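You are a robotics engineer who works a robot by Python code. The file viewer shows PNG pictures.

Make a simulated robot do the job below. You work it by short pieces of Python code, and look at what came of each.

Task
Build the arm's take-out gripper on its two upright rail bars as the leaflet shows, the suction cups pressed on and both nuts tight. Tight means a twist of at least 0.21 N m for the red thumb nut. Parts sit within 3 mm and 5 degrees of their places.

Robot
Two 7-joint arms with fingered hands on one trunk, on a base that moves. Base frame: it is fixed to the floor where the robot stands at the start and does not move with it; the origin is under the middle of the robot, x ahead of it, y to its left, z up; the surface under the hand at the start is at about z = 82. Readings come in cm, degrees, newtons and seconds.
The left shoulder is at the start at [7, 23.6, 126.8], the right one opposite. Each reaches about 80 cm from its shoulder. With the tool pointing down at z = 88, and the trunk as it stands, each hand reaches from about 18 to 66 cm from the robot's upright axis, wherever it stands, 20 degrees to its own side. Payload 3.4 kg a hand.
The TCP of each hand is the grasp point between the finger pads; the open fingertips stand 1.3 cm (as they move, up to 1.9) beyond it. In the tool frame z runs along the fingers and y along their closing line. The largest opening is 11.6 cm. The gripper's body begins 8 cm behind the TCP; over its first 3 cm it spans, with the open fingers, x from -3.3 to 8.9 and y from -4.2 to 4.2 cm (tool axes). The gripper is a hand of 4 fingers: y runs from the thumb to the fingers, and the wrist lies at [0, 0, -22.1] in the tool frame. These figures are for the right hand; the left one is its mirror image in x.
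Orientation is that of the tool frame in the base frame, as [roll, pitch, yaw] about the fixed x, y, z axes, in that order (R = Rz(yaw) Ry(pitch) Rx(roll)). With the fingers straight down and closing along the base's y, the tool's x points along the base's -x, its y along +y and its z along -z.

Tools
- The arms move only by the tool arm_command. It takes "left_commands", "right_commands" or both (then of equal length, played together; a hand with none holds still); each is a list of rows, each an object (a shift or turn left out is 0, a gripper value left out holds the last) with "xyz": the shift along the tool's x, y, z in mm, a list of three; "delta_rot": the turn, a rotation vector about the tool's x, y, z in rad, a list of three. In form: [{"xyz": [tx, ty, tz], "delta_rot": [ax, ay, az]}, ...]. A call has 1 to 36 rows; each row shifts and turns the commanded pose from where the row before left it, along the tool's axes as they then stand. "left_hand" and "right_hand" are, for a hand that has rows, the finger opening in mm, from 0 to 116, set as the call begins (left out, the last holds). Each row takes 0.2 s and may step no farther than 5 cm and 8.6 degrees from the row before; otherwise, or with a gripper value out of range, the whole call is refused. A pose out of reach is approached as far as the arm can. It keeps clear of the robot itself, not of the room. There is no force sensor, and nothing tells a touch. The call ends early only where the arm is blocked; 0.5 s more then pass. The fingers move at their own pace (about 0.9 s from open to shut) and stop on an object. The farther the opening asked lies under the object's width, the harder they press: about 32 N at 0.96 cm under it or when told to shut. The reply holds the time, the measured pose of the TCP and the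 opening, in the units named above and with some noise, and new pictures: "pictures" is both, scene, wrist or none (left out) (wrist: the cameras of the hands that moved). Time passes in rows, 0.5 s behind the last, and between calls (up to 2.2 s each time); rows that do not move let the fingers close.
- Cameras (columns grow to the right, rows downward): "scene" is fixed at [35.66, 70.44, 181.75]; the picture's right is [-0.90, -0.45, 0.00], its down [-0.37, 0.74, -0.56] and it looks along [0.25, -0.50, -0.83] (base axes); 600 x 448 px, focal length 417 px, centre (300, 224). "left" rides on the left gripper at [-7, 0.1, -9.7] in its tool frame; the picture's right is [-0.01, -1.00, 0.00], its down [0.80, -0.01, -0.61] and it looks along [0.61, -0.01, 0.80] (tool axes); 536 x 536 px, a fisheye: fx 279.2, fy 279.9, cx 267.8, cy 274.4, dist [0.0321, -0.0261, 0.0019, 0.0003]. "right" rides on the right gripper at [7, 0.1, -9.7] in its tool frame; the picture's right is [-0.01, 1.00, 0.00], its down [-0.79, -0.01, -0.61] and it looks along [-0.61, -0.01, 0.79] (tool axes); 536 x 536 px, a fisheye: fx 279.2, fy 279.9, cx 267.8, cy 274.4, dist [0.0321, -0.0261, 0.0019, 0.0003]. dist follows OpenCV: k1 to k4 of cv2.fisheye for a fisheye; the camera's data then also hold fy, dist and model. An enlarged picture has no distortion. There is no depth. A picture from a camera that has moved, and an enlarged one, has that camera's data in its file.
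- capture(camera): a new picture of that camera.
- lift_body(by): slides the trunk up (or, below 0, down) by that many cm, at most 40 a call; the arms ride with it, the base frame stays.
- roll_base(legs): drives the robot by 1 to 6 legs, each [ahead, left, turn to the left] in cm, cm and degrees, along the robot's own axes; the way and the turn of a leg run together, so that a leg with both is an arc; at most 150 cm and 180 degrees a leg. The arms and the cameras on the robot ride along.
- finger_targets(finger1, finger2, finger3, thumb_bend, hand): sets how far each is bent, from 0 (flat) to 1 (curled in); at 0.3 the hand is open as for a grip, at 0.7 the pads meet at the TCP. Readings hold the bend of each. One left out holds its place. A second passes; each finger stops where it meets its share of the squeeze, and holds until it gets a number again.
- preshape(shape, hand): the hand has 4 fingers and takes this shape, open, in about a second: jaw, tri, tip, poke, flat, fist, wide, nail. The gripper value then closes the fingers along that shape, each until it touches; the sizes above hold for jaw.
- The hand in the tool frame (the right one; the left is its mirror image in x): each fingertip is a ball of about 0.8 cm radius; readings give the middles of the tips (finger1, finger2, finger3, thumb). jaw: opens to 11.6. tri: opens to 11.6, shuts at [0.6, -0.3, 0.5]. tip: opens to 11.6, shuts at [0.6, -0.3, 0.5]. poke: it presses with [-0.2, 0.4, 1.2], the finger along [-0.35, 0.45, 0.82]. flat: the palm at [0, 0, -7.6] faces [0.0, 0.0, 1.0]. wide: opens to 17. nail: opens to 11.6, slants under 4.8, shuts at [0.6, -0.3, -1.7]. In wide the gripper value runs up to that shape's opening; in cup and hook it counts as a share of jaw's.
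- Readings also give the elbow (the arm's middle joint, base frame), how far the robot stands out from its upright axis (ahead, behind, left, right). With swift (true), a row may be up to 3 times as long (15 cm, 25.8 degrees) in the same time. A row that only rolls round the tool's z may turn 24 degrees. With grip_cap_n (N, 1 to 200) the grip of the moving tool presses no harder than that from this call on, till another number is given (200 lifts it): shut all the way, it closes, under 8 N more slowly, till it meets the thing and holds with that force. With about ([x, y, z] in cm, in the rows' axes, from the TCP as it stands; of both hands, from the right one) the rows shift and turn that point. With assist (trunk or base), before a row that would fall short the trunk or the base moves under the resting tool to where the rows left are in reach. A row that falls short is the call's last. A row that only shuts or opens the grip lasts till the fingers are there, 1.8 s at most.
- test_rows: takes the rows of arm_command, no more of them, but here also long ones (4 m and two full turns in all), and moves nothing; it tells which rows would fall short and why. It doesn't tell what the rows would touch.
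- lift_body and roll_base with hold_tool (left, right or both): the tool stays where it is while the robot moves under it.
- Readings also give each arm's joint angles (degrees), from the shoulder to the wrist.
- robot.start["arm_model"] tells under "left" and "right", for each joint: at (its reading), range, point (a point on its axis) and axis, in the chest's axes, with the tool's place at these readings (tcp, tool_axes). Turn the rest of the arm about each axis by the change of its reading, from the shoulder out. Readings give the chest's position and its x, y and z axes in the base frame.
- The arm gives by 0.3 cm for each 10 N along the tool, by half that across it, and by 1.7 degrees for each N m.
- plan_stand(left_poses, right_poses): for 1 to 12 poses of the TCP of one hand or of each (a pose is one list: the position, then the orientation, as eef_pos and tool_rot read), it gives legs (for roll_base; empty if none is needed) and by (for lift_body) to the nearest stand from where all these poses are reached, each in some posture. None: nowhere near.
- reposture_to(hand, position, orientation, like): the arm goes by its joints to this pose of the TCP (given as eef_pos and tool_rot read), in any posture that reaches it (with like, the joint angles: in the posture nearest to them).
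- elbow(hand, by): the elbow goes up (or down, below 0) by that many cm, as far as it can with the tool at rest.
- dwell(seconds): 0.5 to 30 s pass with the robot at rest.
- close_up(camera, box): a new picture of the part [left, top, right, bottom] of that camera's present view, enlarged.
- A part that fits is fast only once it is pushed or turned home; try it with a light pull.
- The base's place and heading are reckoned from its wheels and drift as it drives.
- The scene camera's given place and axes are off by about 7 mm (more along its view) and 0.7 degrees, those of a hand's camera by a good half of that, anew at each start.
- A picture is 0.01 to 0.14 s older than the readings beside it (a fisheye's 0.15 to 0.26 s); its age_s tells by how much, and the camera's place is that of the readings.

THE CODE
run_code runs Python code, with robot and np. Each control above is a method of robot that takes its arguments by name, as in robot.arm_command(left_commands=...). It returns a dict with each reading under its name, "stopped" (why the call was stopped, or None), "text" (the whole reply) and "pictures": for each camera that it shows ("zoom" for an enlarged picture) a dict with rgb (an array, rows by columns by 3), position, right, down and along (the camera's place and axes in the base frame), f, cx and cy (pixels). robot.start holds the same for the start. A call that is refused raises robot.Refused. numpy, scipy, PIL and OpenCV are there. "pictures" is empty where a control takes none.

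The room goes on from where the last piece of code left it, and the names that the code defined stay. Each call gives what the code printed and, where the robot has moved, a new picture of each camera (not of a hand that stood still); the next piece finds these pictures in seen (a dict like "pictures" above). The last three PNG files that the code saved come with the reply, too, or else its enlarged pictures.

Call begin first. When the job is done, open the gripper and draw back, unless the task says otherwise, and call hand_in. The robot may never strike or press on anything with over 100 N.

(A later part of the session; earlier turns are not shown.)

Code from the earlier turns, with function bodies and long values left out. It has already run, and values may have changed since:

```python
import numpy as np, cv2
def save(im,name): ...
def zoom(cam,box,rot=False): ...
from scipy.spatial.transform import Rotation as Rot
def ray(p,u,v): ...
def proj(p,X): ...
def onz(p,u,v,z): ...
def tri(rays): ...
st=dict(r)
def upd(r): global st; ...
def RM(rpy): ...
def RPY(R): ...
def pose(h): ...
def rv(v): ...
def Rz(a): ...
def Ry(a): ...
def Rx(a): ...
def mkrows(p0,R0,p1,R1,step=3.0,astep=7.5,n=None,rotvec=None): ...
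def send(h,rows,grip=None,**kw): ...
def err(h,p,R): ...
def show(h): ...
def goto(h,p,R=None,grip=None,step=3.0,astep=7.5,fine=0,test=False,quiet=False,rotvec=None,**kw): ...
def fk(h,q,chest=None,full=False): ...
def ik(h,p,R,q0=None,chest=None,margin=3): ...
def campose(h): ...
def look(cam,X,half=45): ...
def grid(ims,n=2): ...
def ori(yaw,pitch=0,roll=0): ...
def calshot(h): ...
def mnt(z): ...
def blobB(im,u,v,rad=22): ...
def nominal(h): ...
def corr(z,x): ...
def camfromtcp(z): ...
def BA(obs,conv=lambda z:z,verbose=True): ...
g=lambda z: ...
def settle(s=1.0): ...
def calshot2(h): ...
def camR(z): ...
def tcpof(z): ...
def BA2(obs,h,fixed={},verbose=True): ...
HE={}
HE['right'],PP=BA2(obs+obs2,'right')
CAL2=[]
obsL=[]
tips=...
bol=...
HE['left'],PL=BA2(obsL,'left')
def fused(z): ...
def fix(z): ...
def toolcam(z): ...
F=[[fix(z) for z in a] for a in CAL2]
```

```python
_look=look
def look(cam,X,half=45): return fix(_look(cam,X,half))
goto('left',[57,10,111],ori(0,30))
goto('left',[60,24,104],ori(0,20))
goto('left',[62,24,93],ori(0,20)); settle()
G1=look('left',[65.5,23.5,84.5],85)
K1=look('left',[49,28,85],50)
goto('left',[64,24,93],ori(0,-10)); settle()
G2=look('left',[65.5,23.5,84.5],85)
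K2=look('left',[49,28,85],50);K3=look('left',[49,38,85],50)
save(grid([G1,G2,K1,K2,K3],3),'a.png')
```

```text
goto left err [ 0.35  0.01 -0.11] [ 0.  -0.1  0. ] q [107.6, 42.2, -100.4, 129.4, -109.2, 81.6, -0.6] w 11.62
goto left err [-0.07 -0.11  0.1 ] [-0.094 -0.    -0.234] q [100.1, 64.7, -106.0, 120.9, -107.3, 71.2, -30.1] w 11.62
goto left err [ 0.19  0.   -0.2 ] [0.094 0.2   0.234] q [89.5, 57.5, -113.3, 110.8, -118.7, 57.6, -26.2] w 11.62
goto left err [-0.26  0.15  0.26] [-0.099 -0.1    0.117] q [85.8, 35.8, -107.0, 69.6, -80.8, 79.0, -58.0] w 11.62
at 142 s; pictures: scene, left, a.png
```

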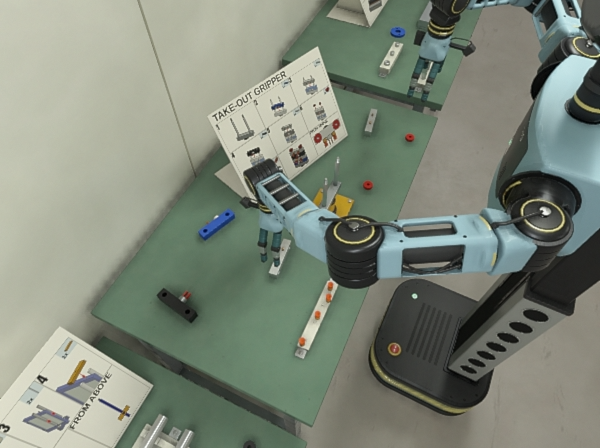

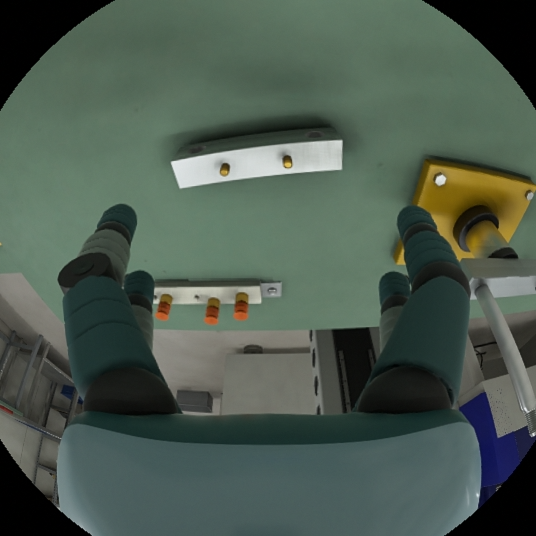

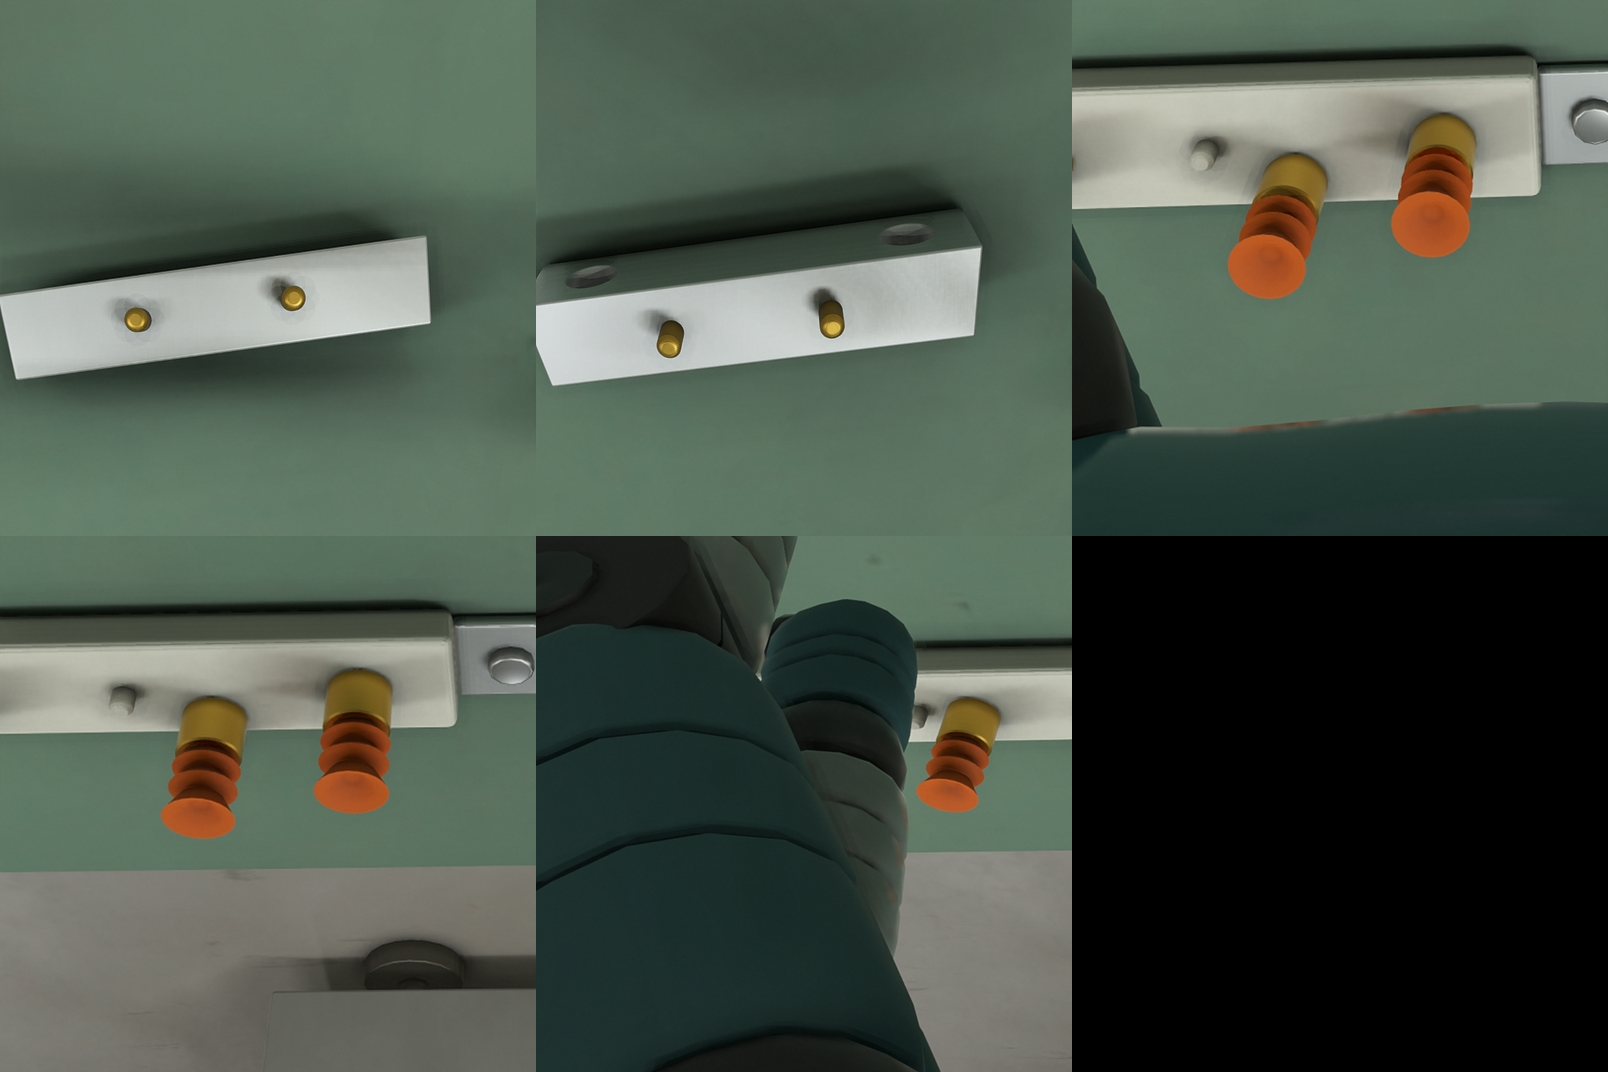

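```python
c1=tri([ray(G1,426.5,236.5),ray(G2,446,246)]);c2=tri([ray(G1,430,323),ray(G2,437,335)]);c3=tri([ray(G1,16,379),ray(G2,17,385)])
print(c1,c2,c3,np.linalg.norm(c2[0]-c3[0]),np.linalg.norm(c2[0]-c1[0]))
p1=tri([ray(G1,294,298),ray(G2,296,327)]);p2=tri([ray(G1,137,320),ray(G2,133,347)]);print(p1,p2,np.linalg.norm(p1[0]-p2[0]))
print('cups',tri([ray(K1,358,224),ray(K2,352,257)]),tri([ray(K1,195,266),ray(K2,198,282)]),'peg',tri([ray(K1,129,161),ray(K2,121,170)]))
print('rack corner',tri([ray(K1,467,193),ray(K2,455,188)]))
o,d=ray(G2,420,208); print('bottom corner',o+d*(c1[0][0]-o[0])/d[0])
goto('left',[62,24,100],ori(0,0))
ims=[]
for sh in ['tip','tri','nail','wide']:
    r=upd(robot.preshape(shape=sh,hand='left')); print(sh,st['left_fingertips'],st['left_bend'],st['left_grip_width'])
    settle(0.5); ims.append(robot.capture(camera='left')['pictures']['left']['rgb'])
    for w in ([110,100,20] if sh!='wide' else [130,110,100]):
        send('left',[{'xyz':[0,0,0]}],grip=w); settle(0.5); print('  ',w,st['left_fingertips'],st['left_bend'],st['left_grip_width'])
    ims.append(robot.capture(camera='left')['pictures']['left']['rgb'])
save(grid(ims[:4],2),'a.png');save(grid(ims[4:],2),'b.png')
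```

```text
(array([66.979, 19.382, 84.784]), [0.033, 0.033]) (array([64.89 , 19.14 , 84.782]), [0.028, 0.028]) (array([63.447, 30.054, 84.739]), [0.047, 0.047]) 11.008425285120616 2.1027753620837824
(array([65.476, 22.759, 85.64 ]), [0.032, 0.032]) (array([64.951, 26.668, 85.611]), [0.03, 0.03]) 3.943522813591761
cups (array([49.774, 26.599, 85.848]), [0.047, 0.047]) (array([48.796, 29.749, 85.802]), [0.031, 0.031]) peg (array([49.471, 31.594, 83.5  ]), [0.041, 0.041])
rack corner (array([48.373, 24.637, 83.104]), [0.033, 0.033])
bottom corner [66.979 19.495 82.204]
goto left err [ 0.31 -0.2  -0.06] [ 0.3  0.  -0. ] q [97.2, 50.4, -107.6, 96.0, -86.4, 77.3, -45.7] w 11.62
tip [[-1.89, 6.58, 0.51], [1.92, 6.59, 0.41], [1.91, -6.6, 0.46], [-1.88, -6.58, 0.43]] [0.3, 0.3, 0.3, 0.3] 11.62
   110 [[-1.95, 6.24, 0.51], [1.89, 6.21, 0.47], [1.85, -6.26, 0.5], [-1.89, -6.34, 0.52]] [0.33, 0.33, 0.33, 0.32] 11.06
   100 [[-1.89, 5.85, 0.5], [1.84, 5.81, 0.48], [1.92, -5.77, 0.51], [-1.93, -5.83, 0.55]] [0.36, 0.36, 0.36, 0.36] 9.97
   20 [[-1.87, 1.77, 0.44], [1.93, 1.86, 0.44], [1.87, -1.84, 0.5], [-1.89, -1.74, 0.53]] [0.63, 0.63, 0.63, 0.64] 1.84
tri [[-1.88, 6.4, 0.61], [1.91, 6.37, 0.61], [1.85, -6.4, 0.49], [-1.91, -6.44, 0.49]] [0.31, 0.31, 0.31, 0.3] 11.56
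   110 [[-1.9, 6.37, 0.47], [1.89, 6.33, 0.47], [1.92, -6.3, 0.34], [-1.94, -6.35, 0.49]] [0.32, 0.32, 0.32, 0.32] 11.01
   100 [[-1.87, 5.81, 0.5], [1.86, 5.78, 0.49], [1.88, -5.78, 0.53], [-1.88, -5.77, 0.62]] [0.36, 0.36, 0.36, 0.36] 9.96
   20 [[-1.95, 1.82, 0.45], [2.0, 1.72, 0.49], [1.94, -1.8, 0.46], [-1.92, -1.83, 0.49]] [0.63, 0.63, 0.63, 0.63] 1.88
nail [[-1.93, 6.41, 0.64], [1.96, 6.46, 0.65], [1.84, -6.36, 0.5], [-1.88, -6.46, 0.53]] [0.31, 0.31, 0.31, 0.29] 11.6
   110 [[-1.98, 6.26, 0.54], [1.98, 6.31, 0.48], [1.94, -6.28, 0.45], [-1.91, -6.33, 0.44]] [0.32, 0.32, 0.32, 0.33] 10.91
   100 [[-1.89, 5.74, 0.45], [1.88, 5.75, 0.44], [1.91, -5.83, 0.53], [-1.92, -5.81, 0.53]] [0.36, 0.36, 0.36, 0.35] 10.12
   20 [[-1.97, 1.87, -1.8], [1.92, 1.8, -1.8], [1.86, -1.79, -1.88], [-1.9, -1.81, -1.72]] [0.69, 0.69, 0.68, 0.48] 2.01
wide [[-1.92, 9.15, -1.05], [1.87, 9.16, -1.11], [1.92, -9.07, -1.0], [-1.93, -9.28, -1.17]] [0.01, 0.01, 0.01, 0.02] 16.9
   130 [[-1.88, 7.29, 0.18], [1.86, 7.26, 0.11], [1.93, -7.32, 0.09], [-1.98, -7.32, 0.12]] [0.23, 0.23, 0.23, 0.31] 12.75
   110 [[-1.83, 6.28, 0.47], [1.91, 6.31, 0.45], [1.94, -6.25, 0.5], [-1.93, -6.27, 0.48]] [0.32, 0.32, 0.32, 0.32] 11.0
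   100 [[-1.85, 5.82, 0.38], [1.87, 5.73, 0.36], [1.92, -5.81, 0.43], [-1.91, -5.8, 0.5]] [0.35, 0.35, 0.35, 0.35] 10.0
at 172 s; pictures: scene, left, a.png, b.png
```

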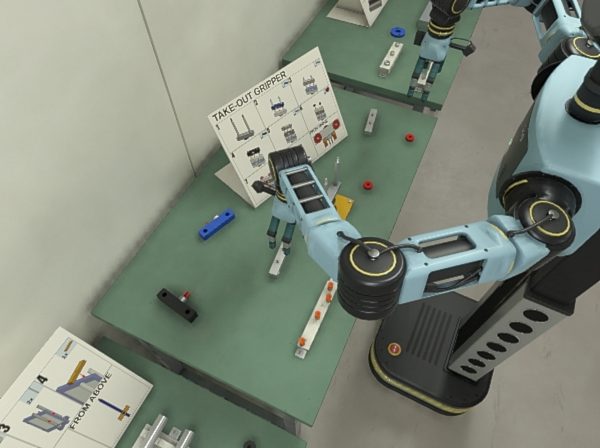

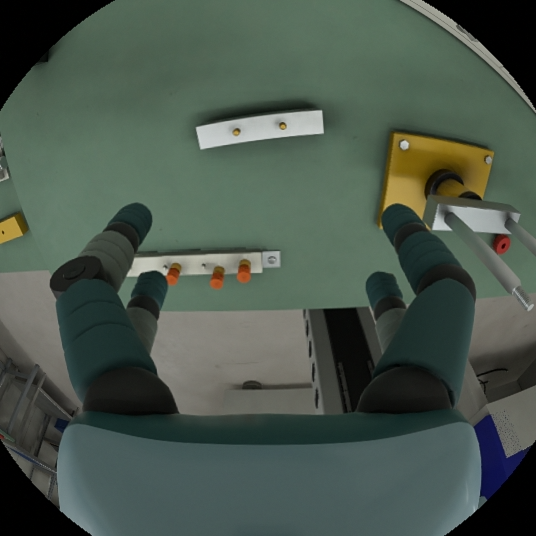

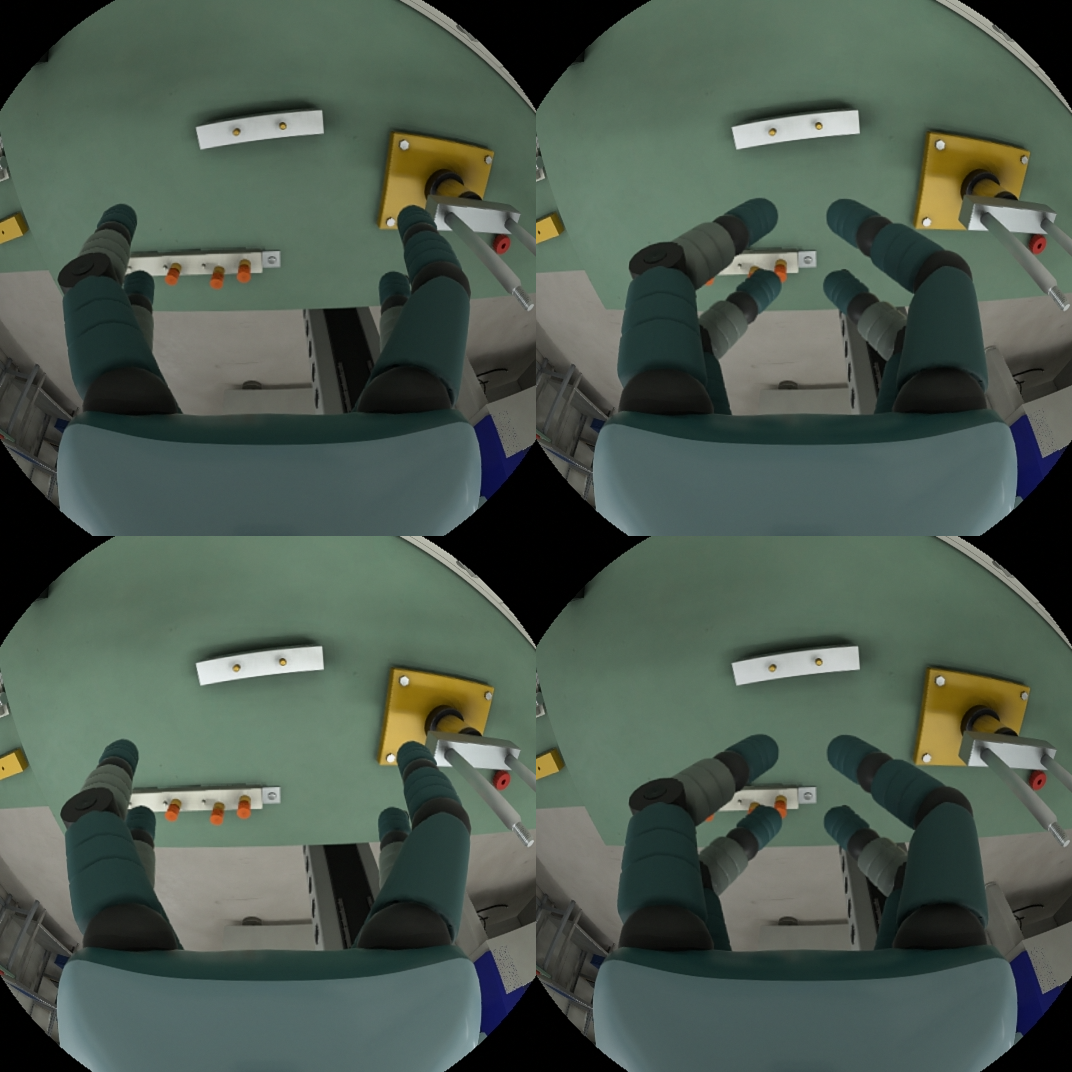

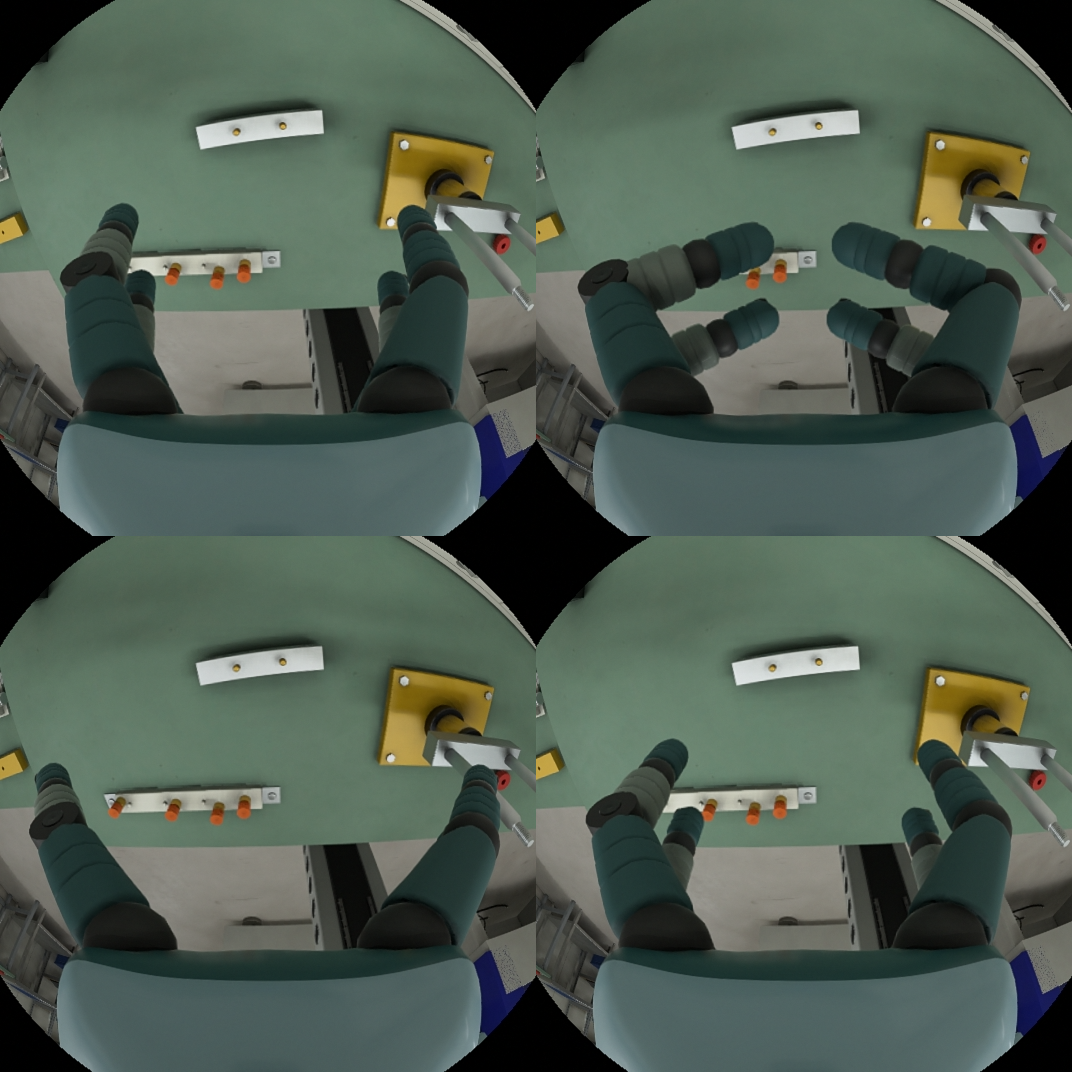

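```python
upd(robot.preshape(shape='jaw',hand='left'))
goto('left',[54,30,108],ori(0,20))
goto('right',[44,-30,116],ori(0))
r=upd(robot.roll_base(legs=[[14,6,0]])); print(st['robot x, y, heading'],st['chest position']); show('left');show('right')
```

```text
goto left err [-0.06  0.03 -0.12] [ 0.  0. -0.] q [107.5, 84.8, -103.9, 133.3, -101.7, 78.2, -40.2] w 11.55
goto right err [-0.27 -0.5  -0.03] [0.  0.2 0.2] q [105.3, 84.7, -81.1, 133.8, 108.0, -105.9, -37.9] w 11.59
[25.86, 5.98, 0.2] [26.08, 5.79, 127.09]
left [68.09, 35.89, 108.26] [-180.0, 20.1, -179.6] w 11.55 q [107.6, 84.8, -103.9, 133.3, -101.6, 78.3, -40.2] elb [38.16, 56.37, 127.93] chest [26.08, 5.79, 127.09]
right [58.43, -23.55, 116.1] [180.0, 0.3, 180.0] w 11.59 q [105.3, 84.7, -81.1, 133.9, 108.0, -105.9, -37.9] elb [38.34, -44.72, 128.94] chest [26.08, 5.79, 127.09]
at 179 s; pictures: scene, right, left
```

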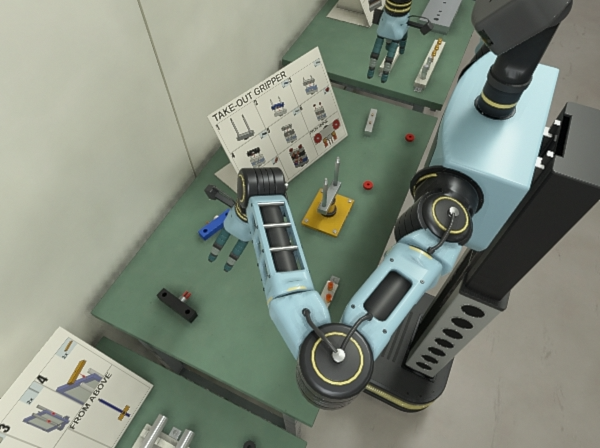

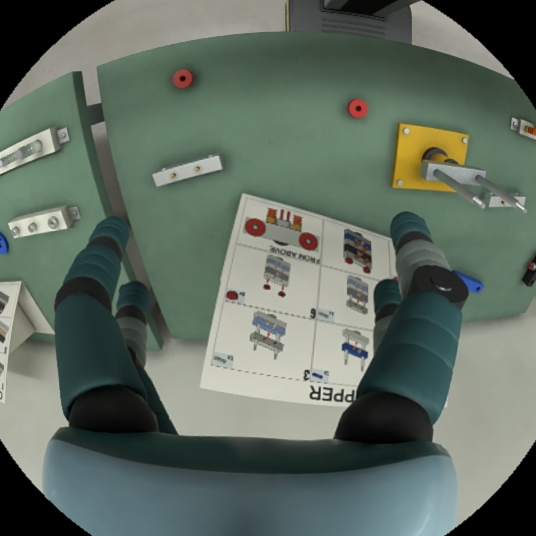

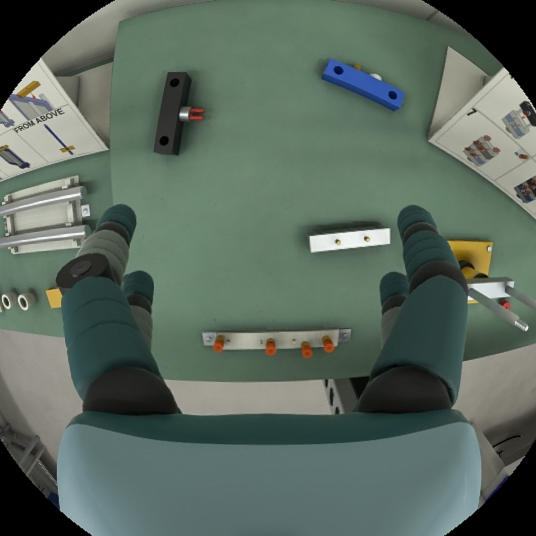

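```python
settle()
B0=look('left',[86.4,22.5,84],50);N0=look('left',[82,47.5,84],55)
goto('left',[82,25,94],ori(-18,25),test=True)
goto('left',[82,25,94],ori(-18,25));settle()
B1=look('left',[86.4,22.5,84.4],100)
goto('left',[84.5,23.5,93],ori(-18,3),test=True)
goto('left',[84.5,23.5,93],ori(-18,3));settle()
B2=look('left',[86.4,22.5,84.4],100)
save(grid([B0,N0,B1,B2],2),'a.png')
```

```text
every row is in reach
left fingertips at the last pose, as now bent (base frame): [[85.9, 30.8, 94.5], [82.6, 31.9, 92.9], [78.6, 19.3, 92.8], [81.9, 18.2, 94.4]]
goto left err [-0.16  0.04  0.17] [-0.025  0.218 -0.242] q [87.6, 47.8, -110.1, 98.3, -113.4, 48.9, -46.6] w 11.55
every row is in reach
left fingertips at the last pose, as now bent (base frame): [[88.3, 29.3, 92.9], [84.7, 30.5, 92.7], [80.6, 18.0, 92.7], [84.2, 16.8, 92.8]]
goto left err [ 0.02  0.06 -0.08] [-0.252 -0.128 -0.01 ] q [85.7, 26.4, -106.1, 64.7, -86.9, 69.3, -69.8] w 11.55
at 185 s; pictures: scene, left, a.png
```

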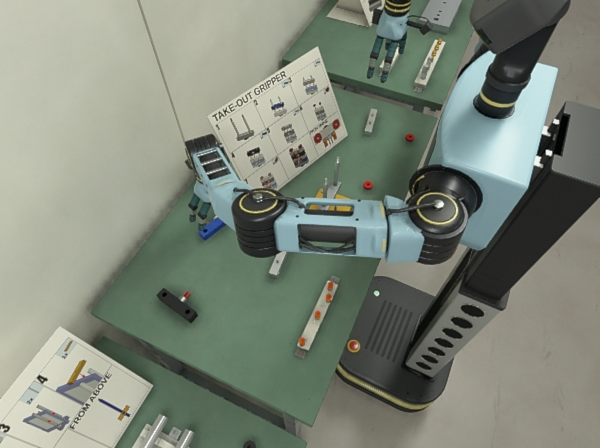

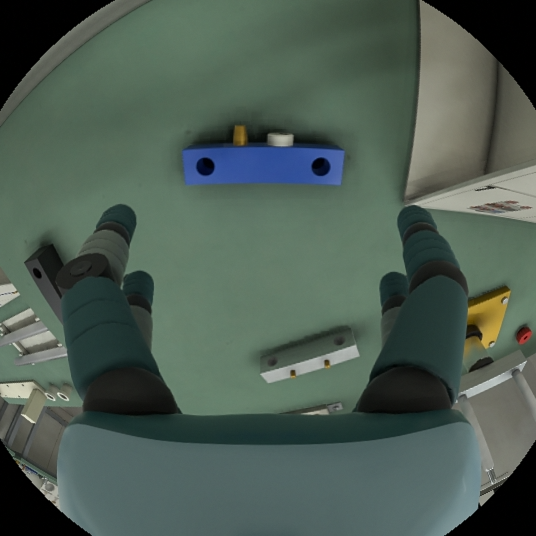

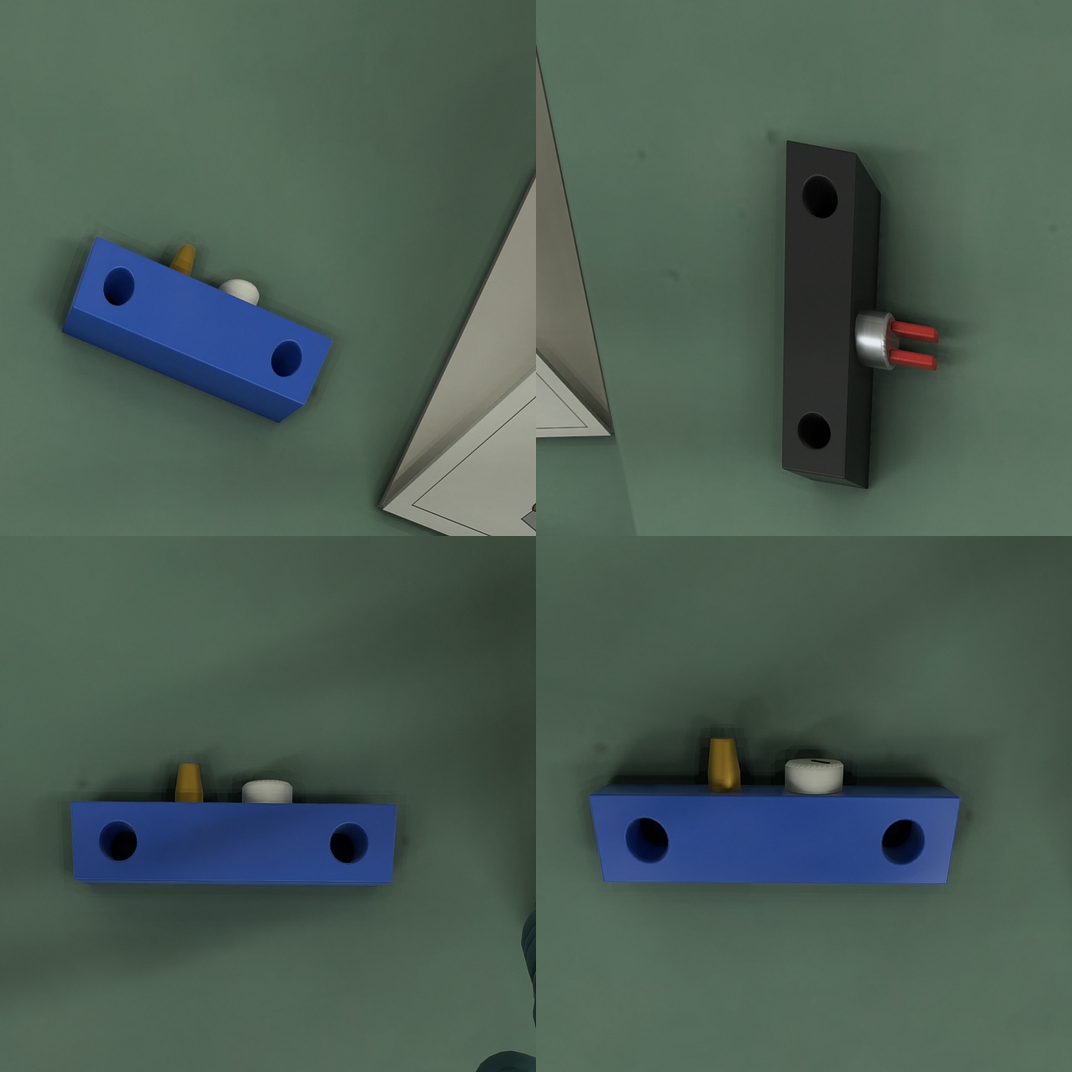

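```python
pts={'FL':((70,265),(54,260)),'FR':((396,269),(423,262)),'BL':((74,343),(68,345)),'BR':((391,347),(411,347)),'hL':((118,305),(111,304)),'hR':((349,307),(367,306))}
Bp={k:tri([ray(B1,*a),ray(B2,*b)]) for k,(a,b) in pts.items()}
for k in Bp: print(k,Bp[k])
print('B0',tri([ray(B0,119,286),ray(B2,111,304)]),tri([ray(B0,286,358),ray(B2,367,306)]))
zt=84.55
for k,(a,b) in pts.items(): print(k,onz(B1,*a,zt),onz(B2,*b,zt))
print('hole dia',np.linalg.norm(onz(B1,99,305,zt)-onz(B1,137,305,zt)))
print('gauge',onz(B1,242,255,83.4),onz(B1,292,255,83.4),onz(B1,267,245,83.4),'port',onz(B1,175,260,83.4),onz(B1,203,260,83.4),onz(B1,189,228,83.4))
zg=look('left',[87.5,21,83.4],30)
print('leaf corner',onz(B0,381,510,82.3),onz(B0,535,170,82.3))
save(zg['rgb'],'a.png')
```

```text
FL (array([89.53 , 27.938, 84.521]), [0.021, 0.021])
FR (array([86.133, 17.52 , 84.394]), [0.004, 0.004])
BL (array([87.159, 28.732, 84.415]), [0.003, 0.003])
BR (array([83.713, 18.245, 84.267]), [0.026, 0.026])
hL (array([87.875, 26.865, 84.433]), [0.004, 0.004])
hR (array([85.429, 19.36 , 84.449]), [0.007, 0.007])
B0 (array([87.844, 26.903, 84.269]), [0.017, 0.017]) (array([85.37 , 19.323, 84.252]), [0.008, 0.008])
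FL [89.534 27.951 84.55 ] [89.523 27.909 84.55 ]
FR [86.118 17.574 84.55 ] [86.167 17.55  84.55 ]
BL [87.14  28.707 84.55 ] [87.181 28.678 84.55 ]
BR [83.724 18.351 84.55 ] [83.802 18.268 84.55 ]
hL [87.852 26.847 84.55 ] [87.893 26.836 84.55 ]
hR [85.424 19.39  84.55 ] [85.453 19.364 84.55 ]
hole dia 1.2894318106693305
gauge [88.318 22.261 83.4  ] [87.787 20.584 83.4  ] [88.366 21.328 83.4  ] port [88.873 24.561 83.4  ] [88.575 23.62  83.4  ] [89.715 23.764 83.4  ]
leaf corner [79.995 12.655 82.3  ] [93.06   8.837 82.3  ]
at 185 s; pictures: a.png
```

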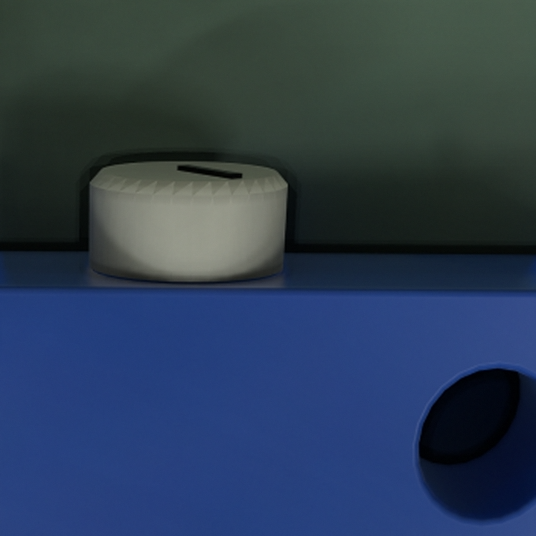

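```python
def snap(h,wait=0.5):
    if wait: settle(wait)
    z=dict(robot.capture(camera=h)['pictures'][h]);z['cam']=h;z['st']=dict(st);return fix(z)
def meas(h,wait=0.5):
    z=snap(h,wait);return z['P'],z['R']
def shift(h,d=(0,0,0),w=(0,0,0),step=1.0,astep=5,grip=None,n=None,**kw):
    p0,R0=pose(h); return send(h,mkrows(p0,R0,p0+np.array(d,float),rv(w)@R0,step,astep,n=n),grip,**kw)
def place(h,p,R,tries=3,tol=0.07,step=3.0,go=True):
    p=np.array(p,float)
    if go: goto(h,p,R,step=step,quiet=True)
    for i in range(tries+1):
        P,Rm=meas(h); e=p-P; a=np.degrees(Rot.from_matrix(R@Rm.T).as_rotvec())
        if (np.linalg.norm(e)<tol and np.linalg.norm(a)<0.25) or i==tries: break
        shift(h,e*0.9,a*0.9)
    print('place',h,'err',e,a,'q',st[h+'_joint angles']); return P,Rm
def tipsW(h):
    P,R=pose(h); return np.array([P+R@np.array(t) for t in st[h+'_fingertips']])
upd(robot.preshape(shape='wide',hand='left'))
send('left',[{'xyz':[0,0,0]}],grip=128)
Rb=ori(-18.1,0); cb=np.array([86.62,23.11,83.3])
Pg=cb-Rb@np.array([-1.9,0,0.47])
goto('left',Pg+[0,0,3],Rb,test=True)
goto('left',Pg,Rb,test=True)
place('left',Pg+[0,0,3],Rb)
print(tipsW('left'))
```

```text
every row is in reach
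left fingertips at the last pose, as now bent (base frame): [[88.7, 29.9, 86.6], [85.1, 31.1, 86.6], [80.7, 17.8, 86.7], [84.3, 16.6, 86.7]]
every row is in reach
left fingertips at the last pose, as now bent (base frame): [[88.7, 29.9, 83.6], [85.1, 31.1, 83.6], [80.7, 17.8, 83.7], [84.3, 16.6, 83.7]]
place left err [ 0.021  0.075 -0.05 ] [-0.01   0.227 -0.099] q [77.7, 18.7, -106.2, 49.3, -86.0, 66.8, -76.8]
[[88.829 29.771 86.629]
 [85.19  30.964 86.546]
 [80.738 17.164 86.601]
 [84.348 16.076 86.634]]
at 192 s; pictures: scene, left
```

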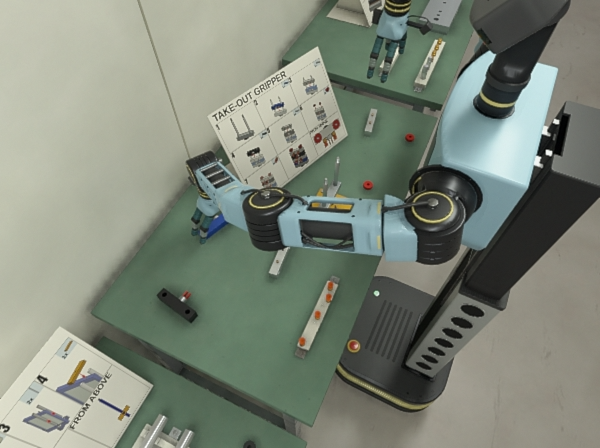

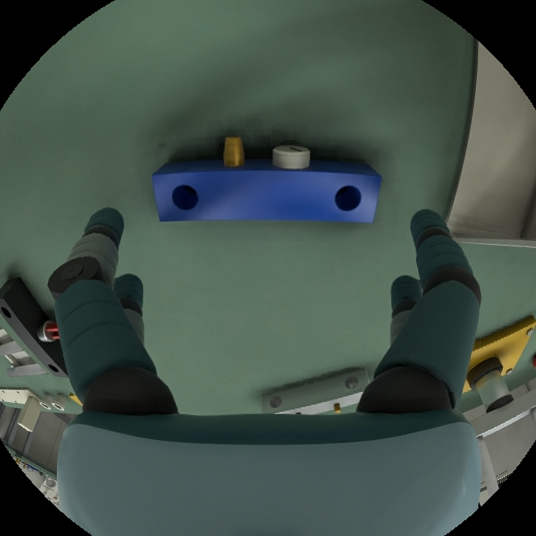

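```python
place('left',Pg,Rb,step=1.0)
a=snap('left')
send('left',[{'xyz':[0,0,0]}]*2,grip=115)
send('left',[{'xyz':[0,0,0]}]*3,grip=100)
b=snap('left');print(st['left_fingertips'],st['left_grip_width'],st['left_bend'])
save(grid([a,b]),'a.png')
```

```text
place left err [-0.062  0.021  0.02 ] [-0.009  0.136 -0.107] q [73.5, 14.5, -105.9, 40.8, -85.6, 64.6, -80.7]
[[-1.91, 6.31, 0.46], [1.94, 4.74, 0.69], [1.96, -4.71, 0.77], [-1.93, -6.39, 0.4]] 10.4 [0.32, 0.43, 0.43, 0.33]
at 198 s; pictures: scene, left, a.png
```

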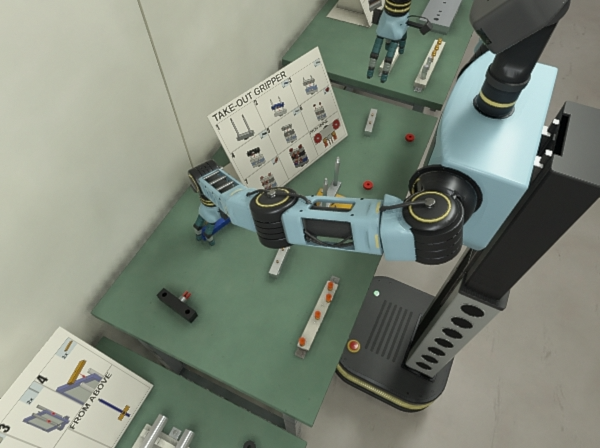

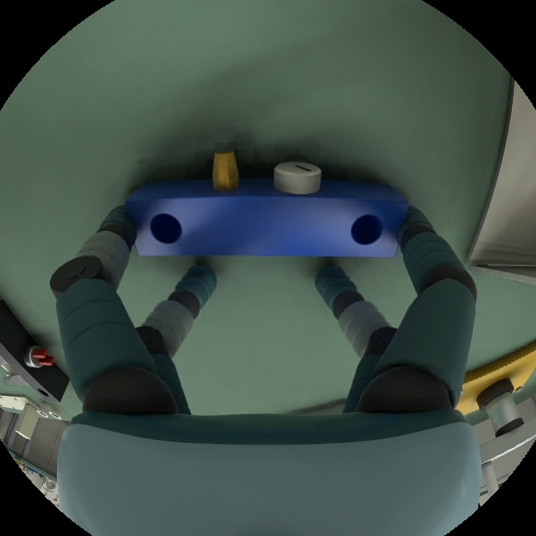

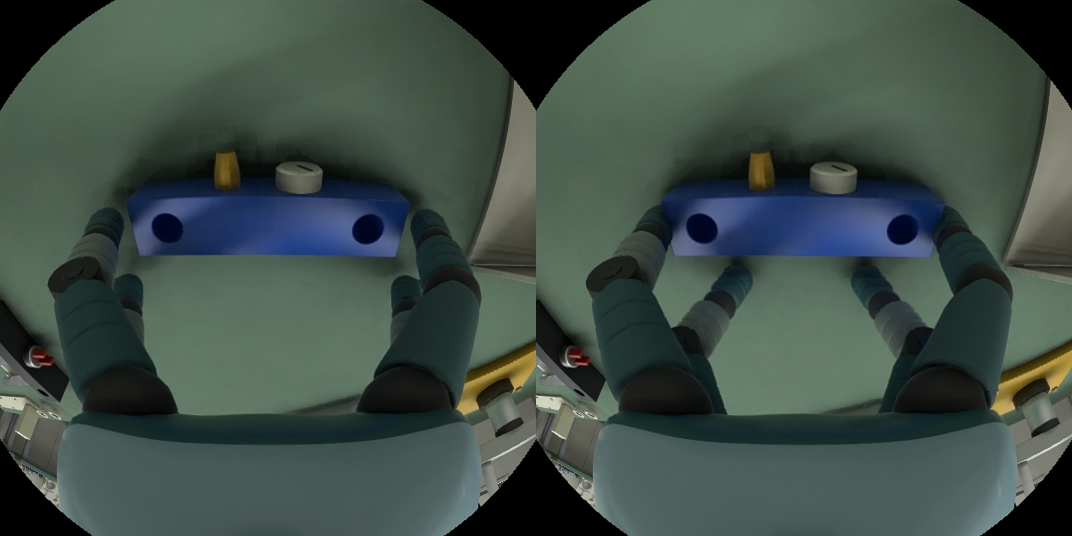

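```python
shift('left',[0,0,2],step=0.7)
c=snap('left',1.0);print(st['left_fingertips'],st['left_grip_width'])
shift('left',[0,0,0],Rb@np.array([0,10,0]))
d=snap('left',1.0)
save(grid([b,c,d],3),'a.png')
```

```text
[[-1.88, 6.23, 0.43], [1.89, 4.81, 0.73], [1.89, -4.77, 0.71], [-1.94, -6.27, 0.4]] 10.5
at 202 s; pictures: scene, left, a.png
```

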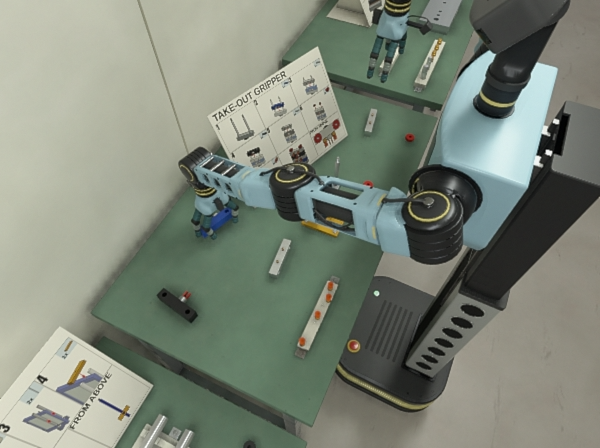

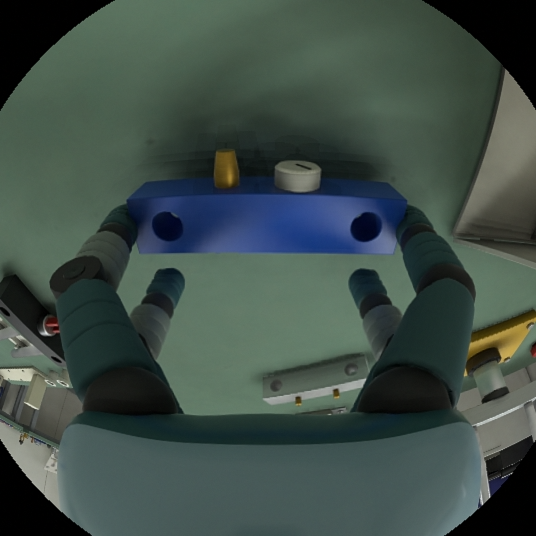

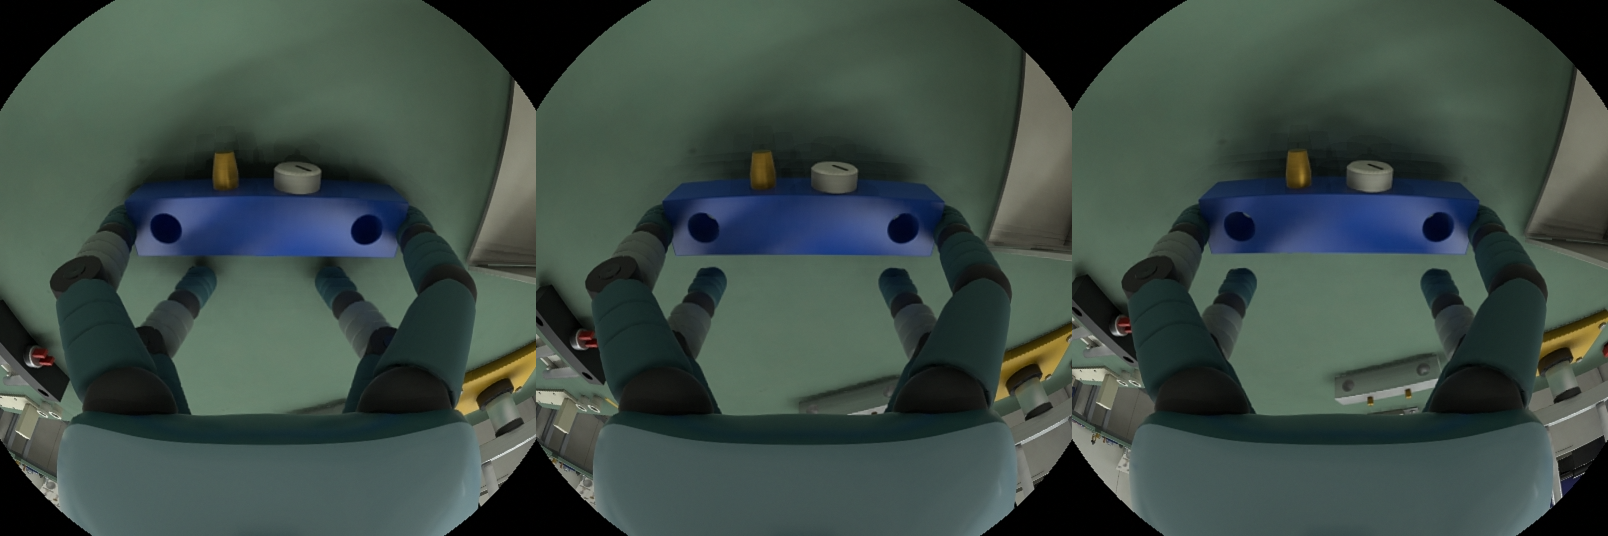

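```python
goto('left',Pg+[-1,1,7],Rb,step=1.5)
goto('left',[74,36,92],ori(20),step=2,astep=5)
goto('left',[70,42,91],ori(100),test=True)
goto('left',[70,42,91],ori(100),step=2,astep=6)
goto('left',[67.9,43,88],ori(182),test=True)
```

```text
goto left err [ 0.034  0.02  -0.04 ] [-0.125 -0.38   0.1  ] q [82.6, 25.6, -105.7, 60.8, -86.6, 70.4, -73.0] w 9.63
goto left err [ 0.15 -0.37  0.37] [-0.043  0.41   0.   ] q [89.0, 57.6, -112.0, 95.1, -93.2, 66.9, -32.0] w 9.96
every row is in reach
left fingertips at the last pose, as now bent (base frame): [[64.1, 42.7, 90.7], [64.8, 38.9, 90.7], [76.1, 40.9, 90.7], [75.5, 44.7, 90.6]]
goto left err [-0.05  0.15 -0.24] [ 0.249 -0.261  0.001] q [90.8, 69.2, -115.0, 100.7, -94.1, 66.3, 41.9] w 9.96
every row is in reach
left fingertips at the last pose, as now bent (base frame): [[66.3, 37.1, 87.5], [70.1, 37.2, 87.5], [69.8, 48.7, 87.6], [66.0, 48.7, 87.5]]
at 210 s; pictures: scene, left
```

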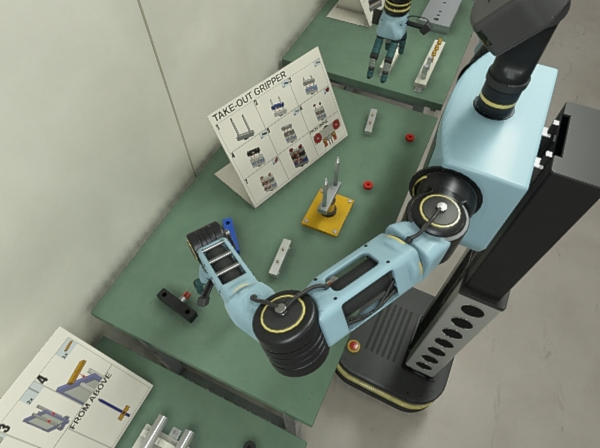

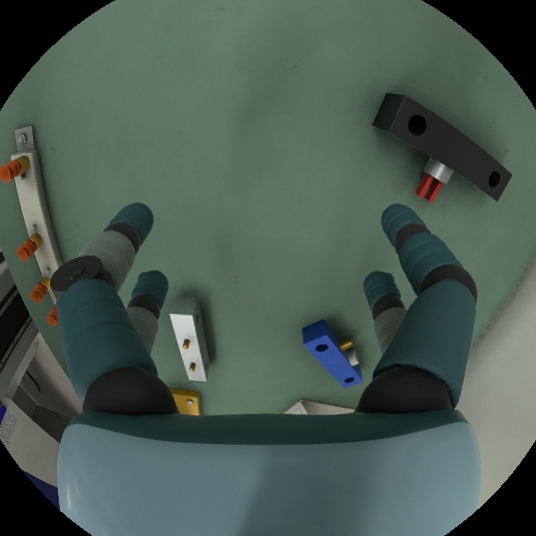

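```python
send('left',[{'xyz':[0,0,0]}],grip=128)
goto('left',[74,32,95],ori(20))
goto('left',[80,24,94],ori(-18,20));settle()
B1=look('left',[84,21.5,84.4],110)
save(B1['rgb'],'a.png')
```

```text
goto left err [-0.09  0.15 -0.09] [ 0.094  0.034 -0.1  ] q [93.0, 53.6, -110.8, 98.5, -91.0, 71.3, -25.6] w 12.7
goto left err [-0.01 -0.24  0.15] [-0.392 -0.293 -0.002] q [91.5, 46.3, -113.1, 100.0, -107.6, 52.9, -47.0] w 12.7
at 217 s; pictures: scene, left, a.png
```

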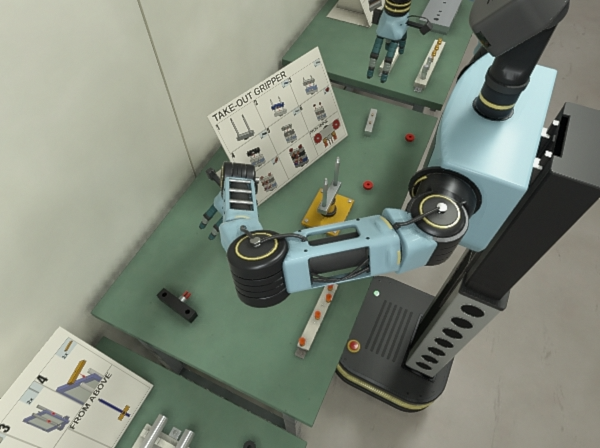

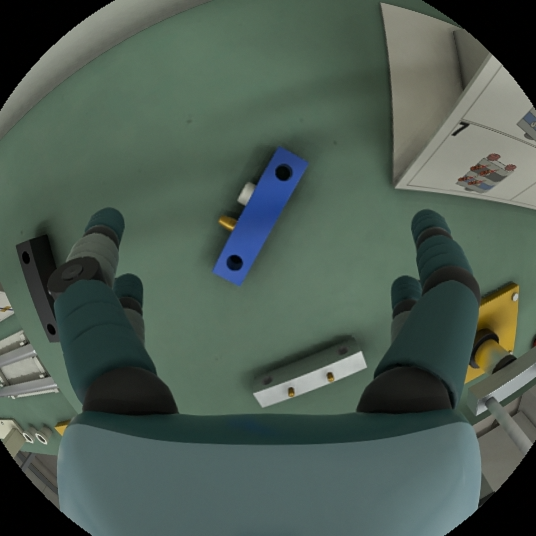

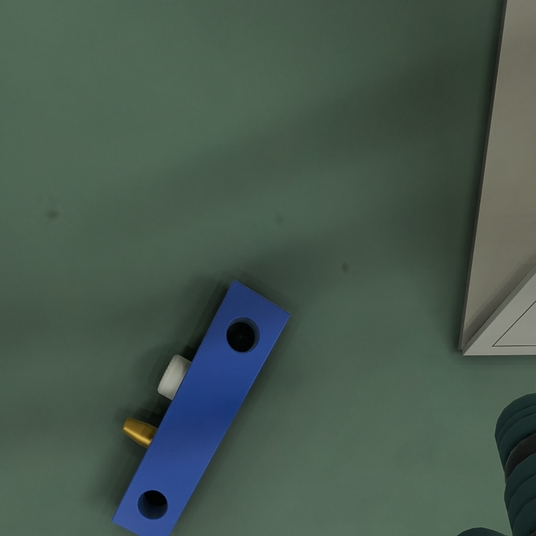

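```python
hg=onz(B1,242,335,84.33);hp=onz(B1,153,505,84.33);print(hg,hp,np.linalg.norm(hg-hp))
u=(hg-hp)/np.linalg.norm(hg-hp);yaw=np.degrees(np.arctan2(u[1],u[0]));cb=(hg+hp)/2;print(yaw,cb)
upd(robot.preshape(shape='jaw',hand='left'))
Rb=ori(yaw,-6.5)
Pg=cb-u*1.0;Pg[2]=83.47;Pg=Pg-Rb@np.array([0,0,0.5])
send('left',[{'xyz':[0,0,0]}],grip=72)
place('left',Pg+[0,0,4],Rb)
B2=look('left',cb,130)
save(B2['rgb'],'a.png')
```

```text
[83.675 21.884 84.33 ] [78.166 27.629 84.33 ] 7.95954294530363
-46.20142589351892 [80.92  24.756 84.33 ]
place left err [-0.014 -0.024 -0.083] [0.082 0.131 0.116] q [83.6, 25.5, -112.4, 65.0, -85.4, 70.8, -96.8]
at 225 s; pictures: scene, left, a.png
```

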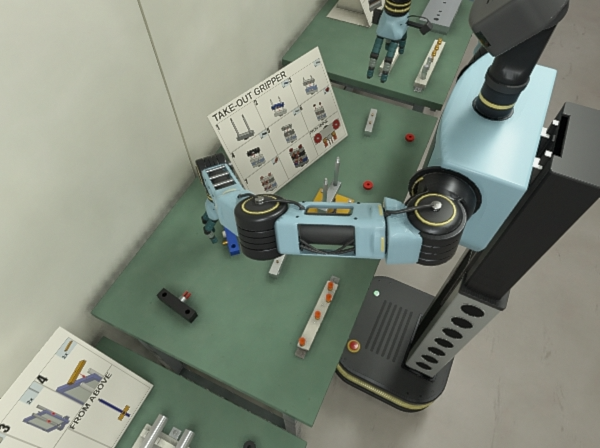

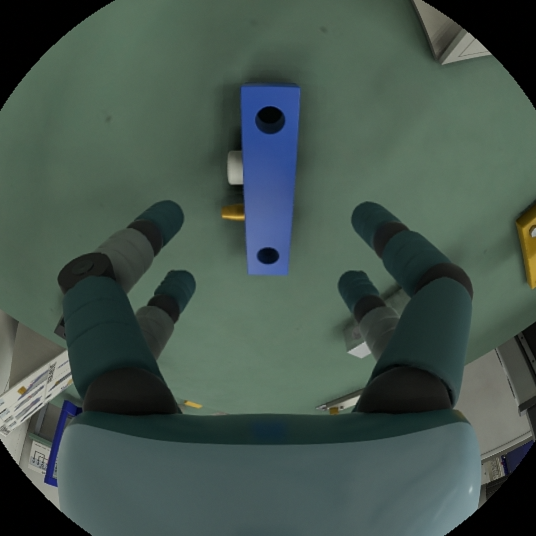

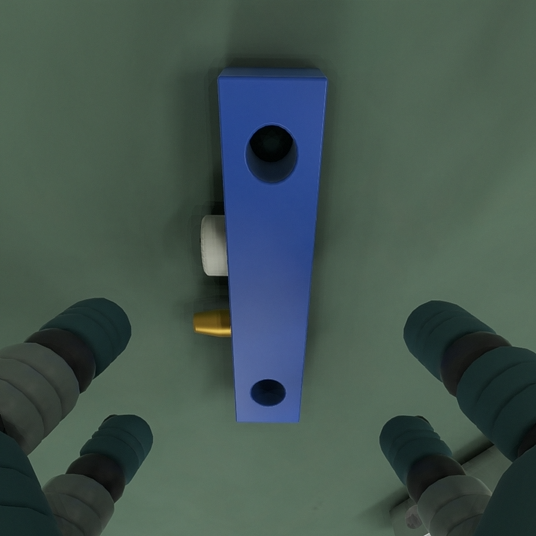

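```python
hg2=onz(B2,272,154,84.33);hp2=onz(B2,268,392,84.33);print(hg2,hp2,tri([ray(B1,242,335),ray(B2,272,154)]),tri([ray(B1,153,505),ray(B2,268,392)]))
cb=(hg+hp+hg2+hp2)/4; nf=np.array([-u[1],u[0],0])
Pg=cb-u*1.0+nf*0.2;Pg[2]=83.47;Pg=Pg-Rb@np.array([0,0,0.5])
place('left',Pg,Rb,step=1.0)
a=snap('left')
send('left',[{'xyz':[0,0,0]}]*3,grip=48)
a2=snap('left')
send('left',[{'xyz':[0,0,0]}],grip=0,grip_cap_n=30)
b=snap('left',1.0);print(st['left_fingertips'],st['left_grip_width'],st['left_bend'])
save(grid([a,a2,b],3),'a.png')
```

```text
[83.744 21.726 84.33 ] [78.293 27.51  84.33 ] (array([83.675, 21.827, 83.765]), [0.027, 0.027]) (array([78.099, 27.699, 84.005]), [0.008, 0.008])
place left err [ 0.076  0.123 -0.052] [-0.266  0.101 -0.479] q [78.3, 21.4, -112.8, 57.1, -86.1, 67.8, -98.9]
[[-1.89, 2.27, 0.34], [1.91, 1.67, 0.5], [1.87, -1.93, 0.48], [-1.94, -2.03, 0.39]] 2.65 [0.6, 0.65, 0.62, 0.6]
at 236 s; pictures: scene, left, a.png
```

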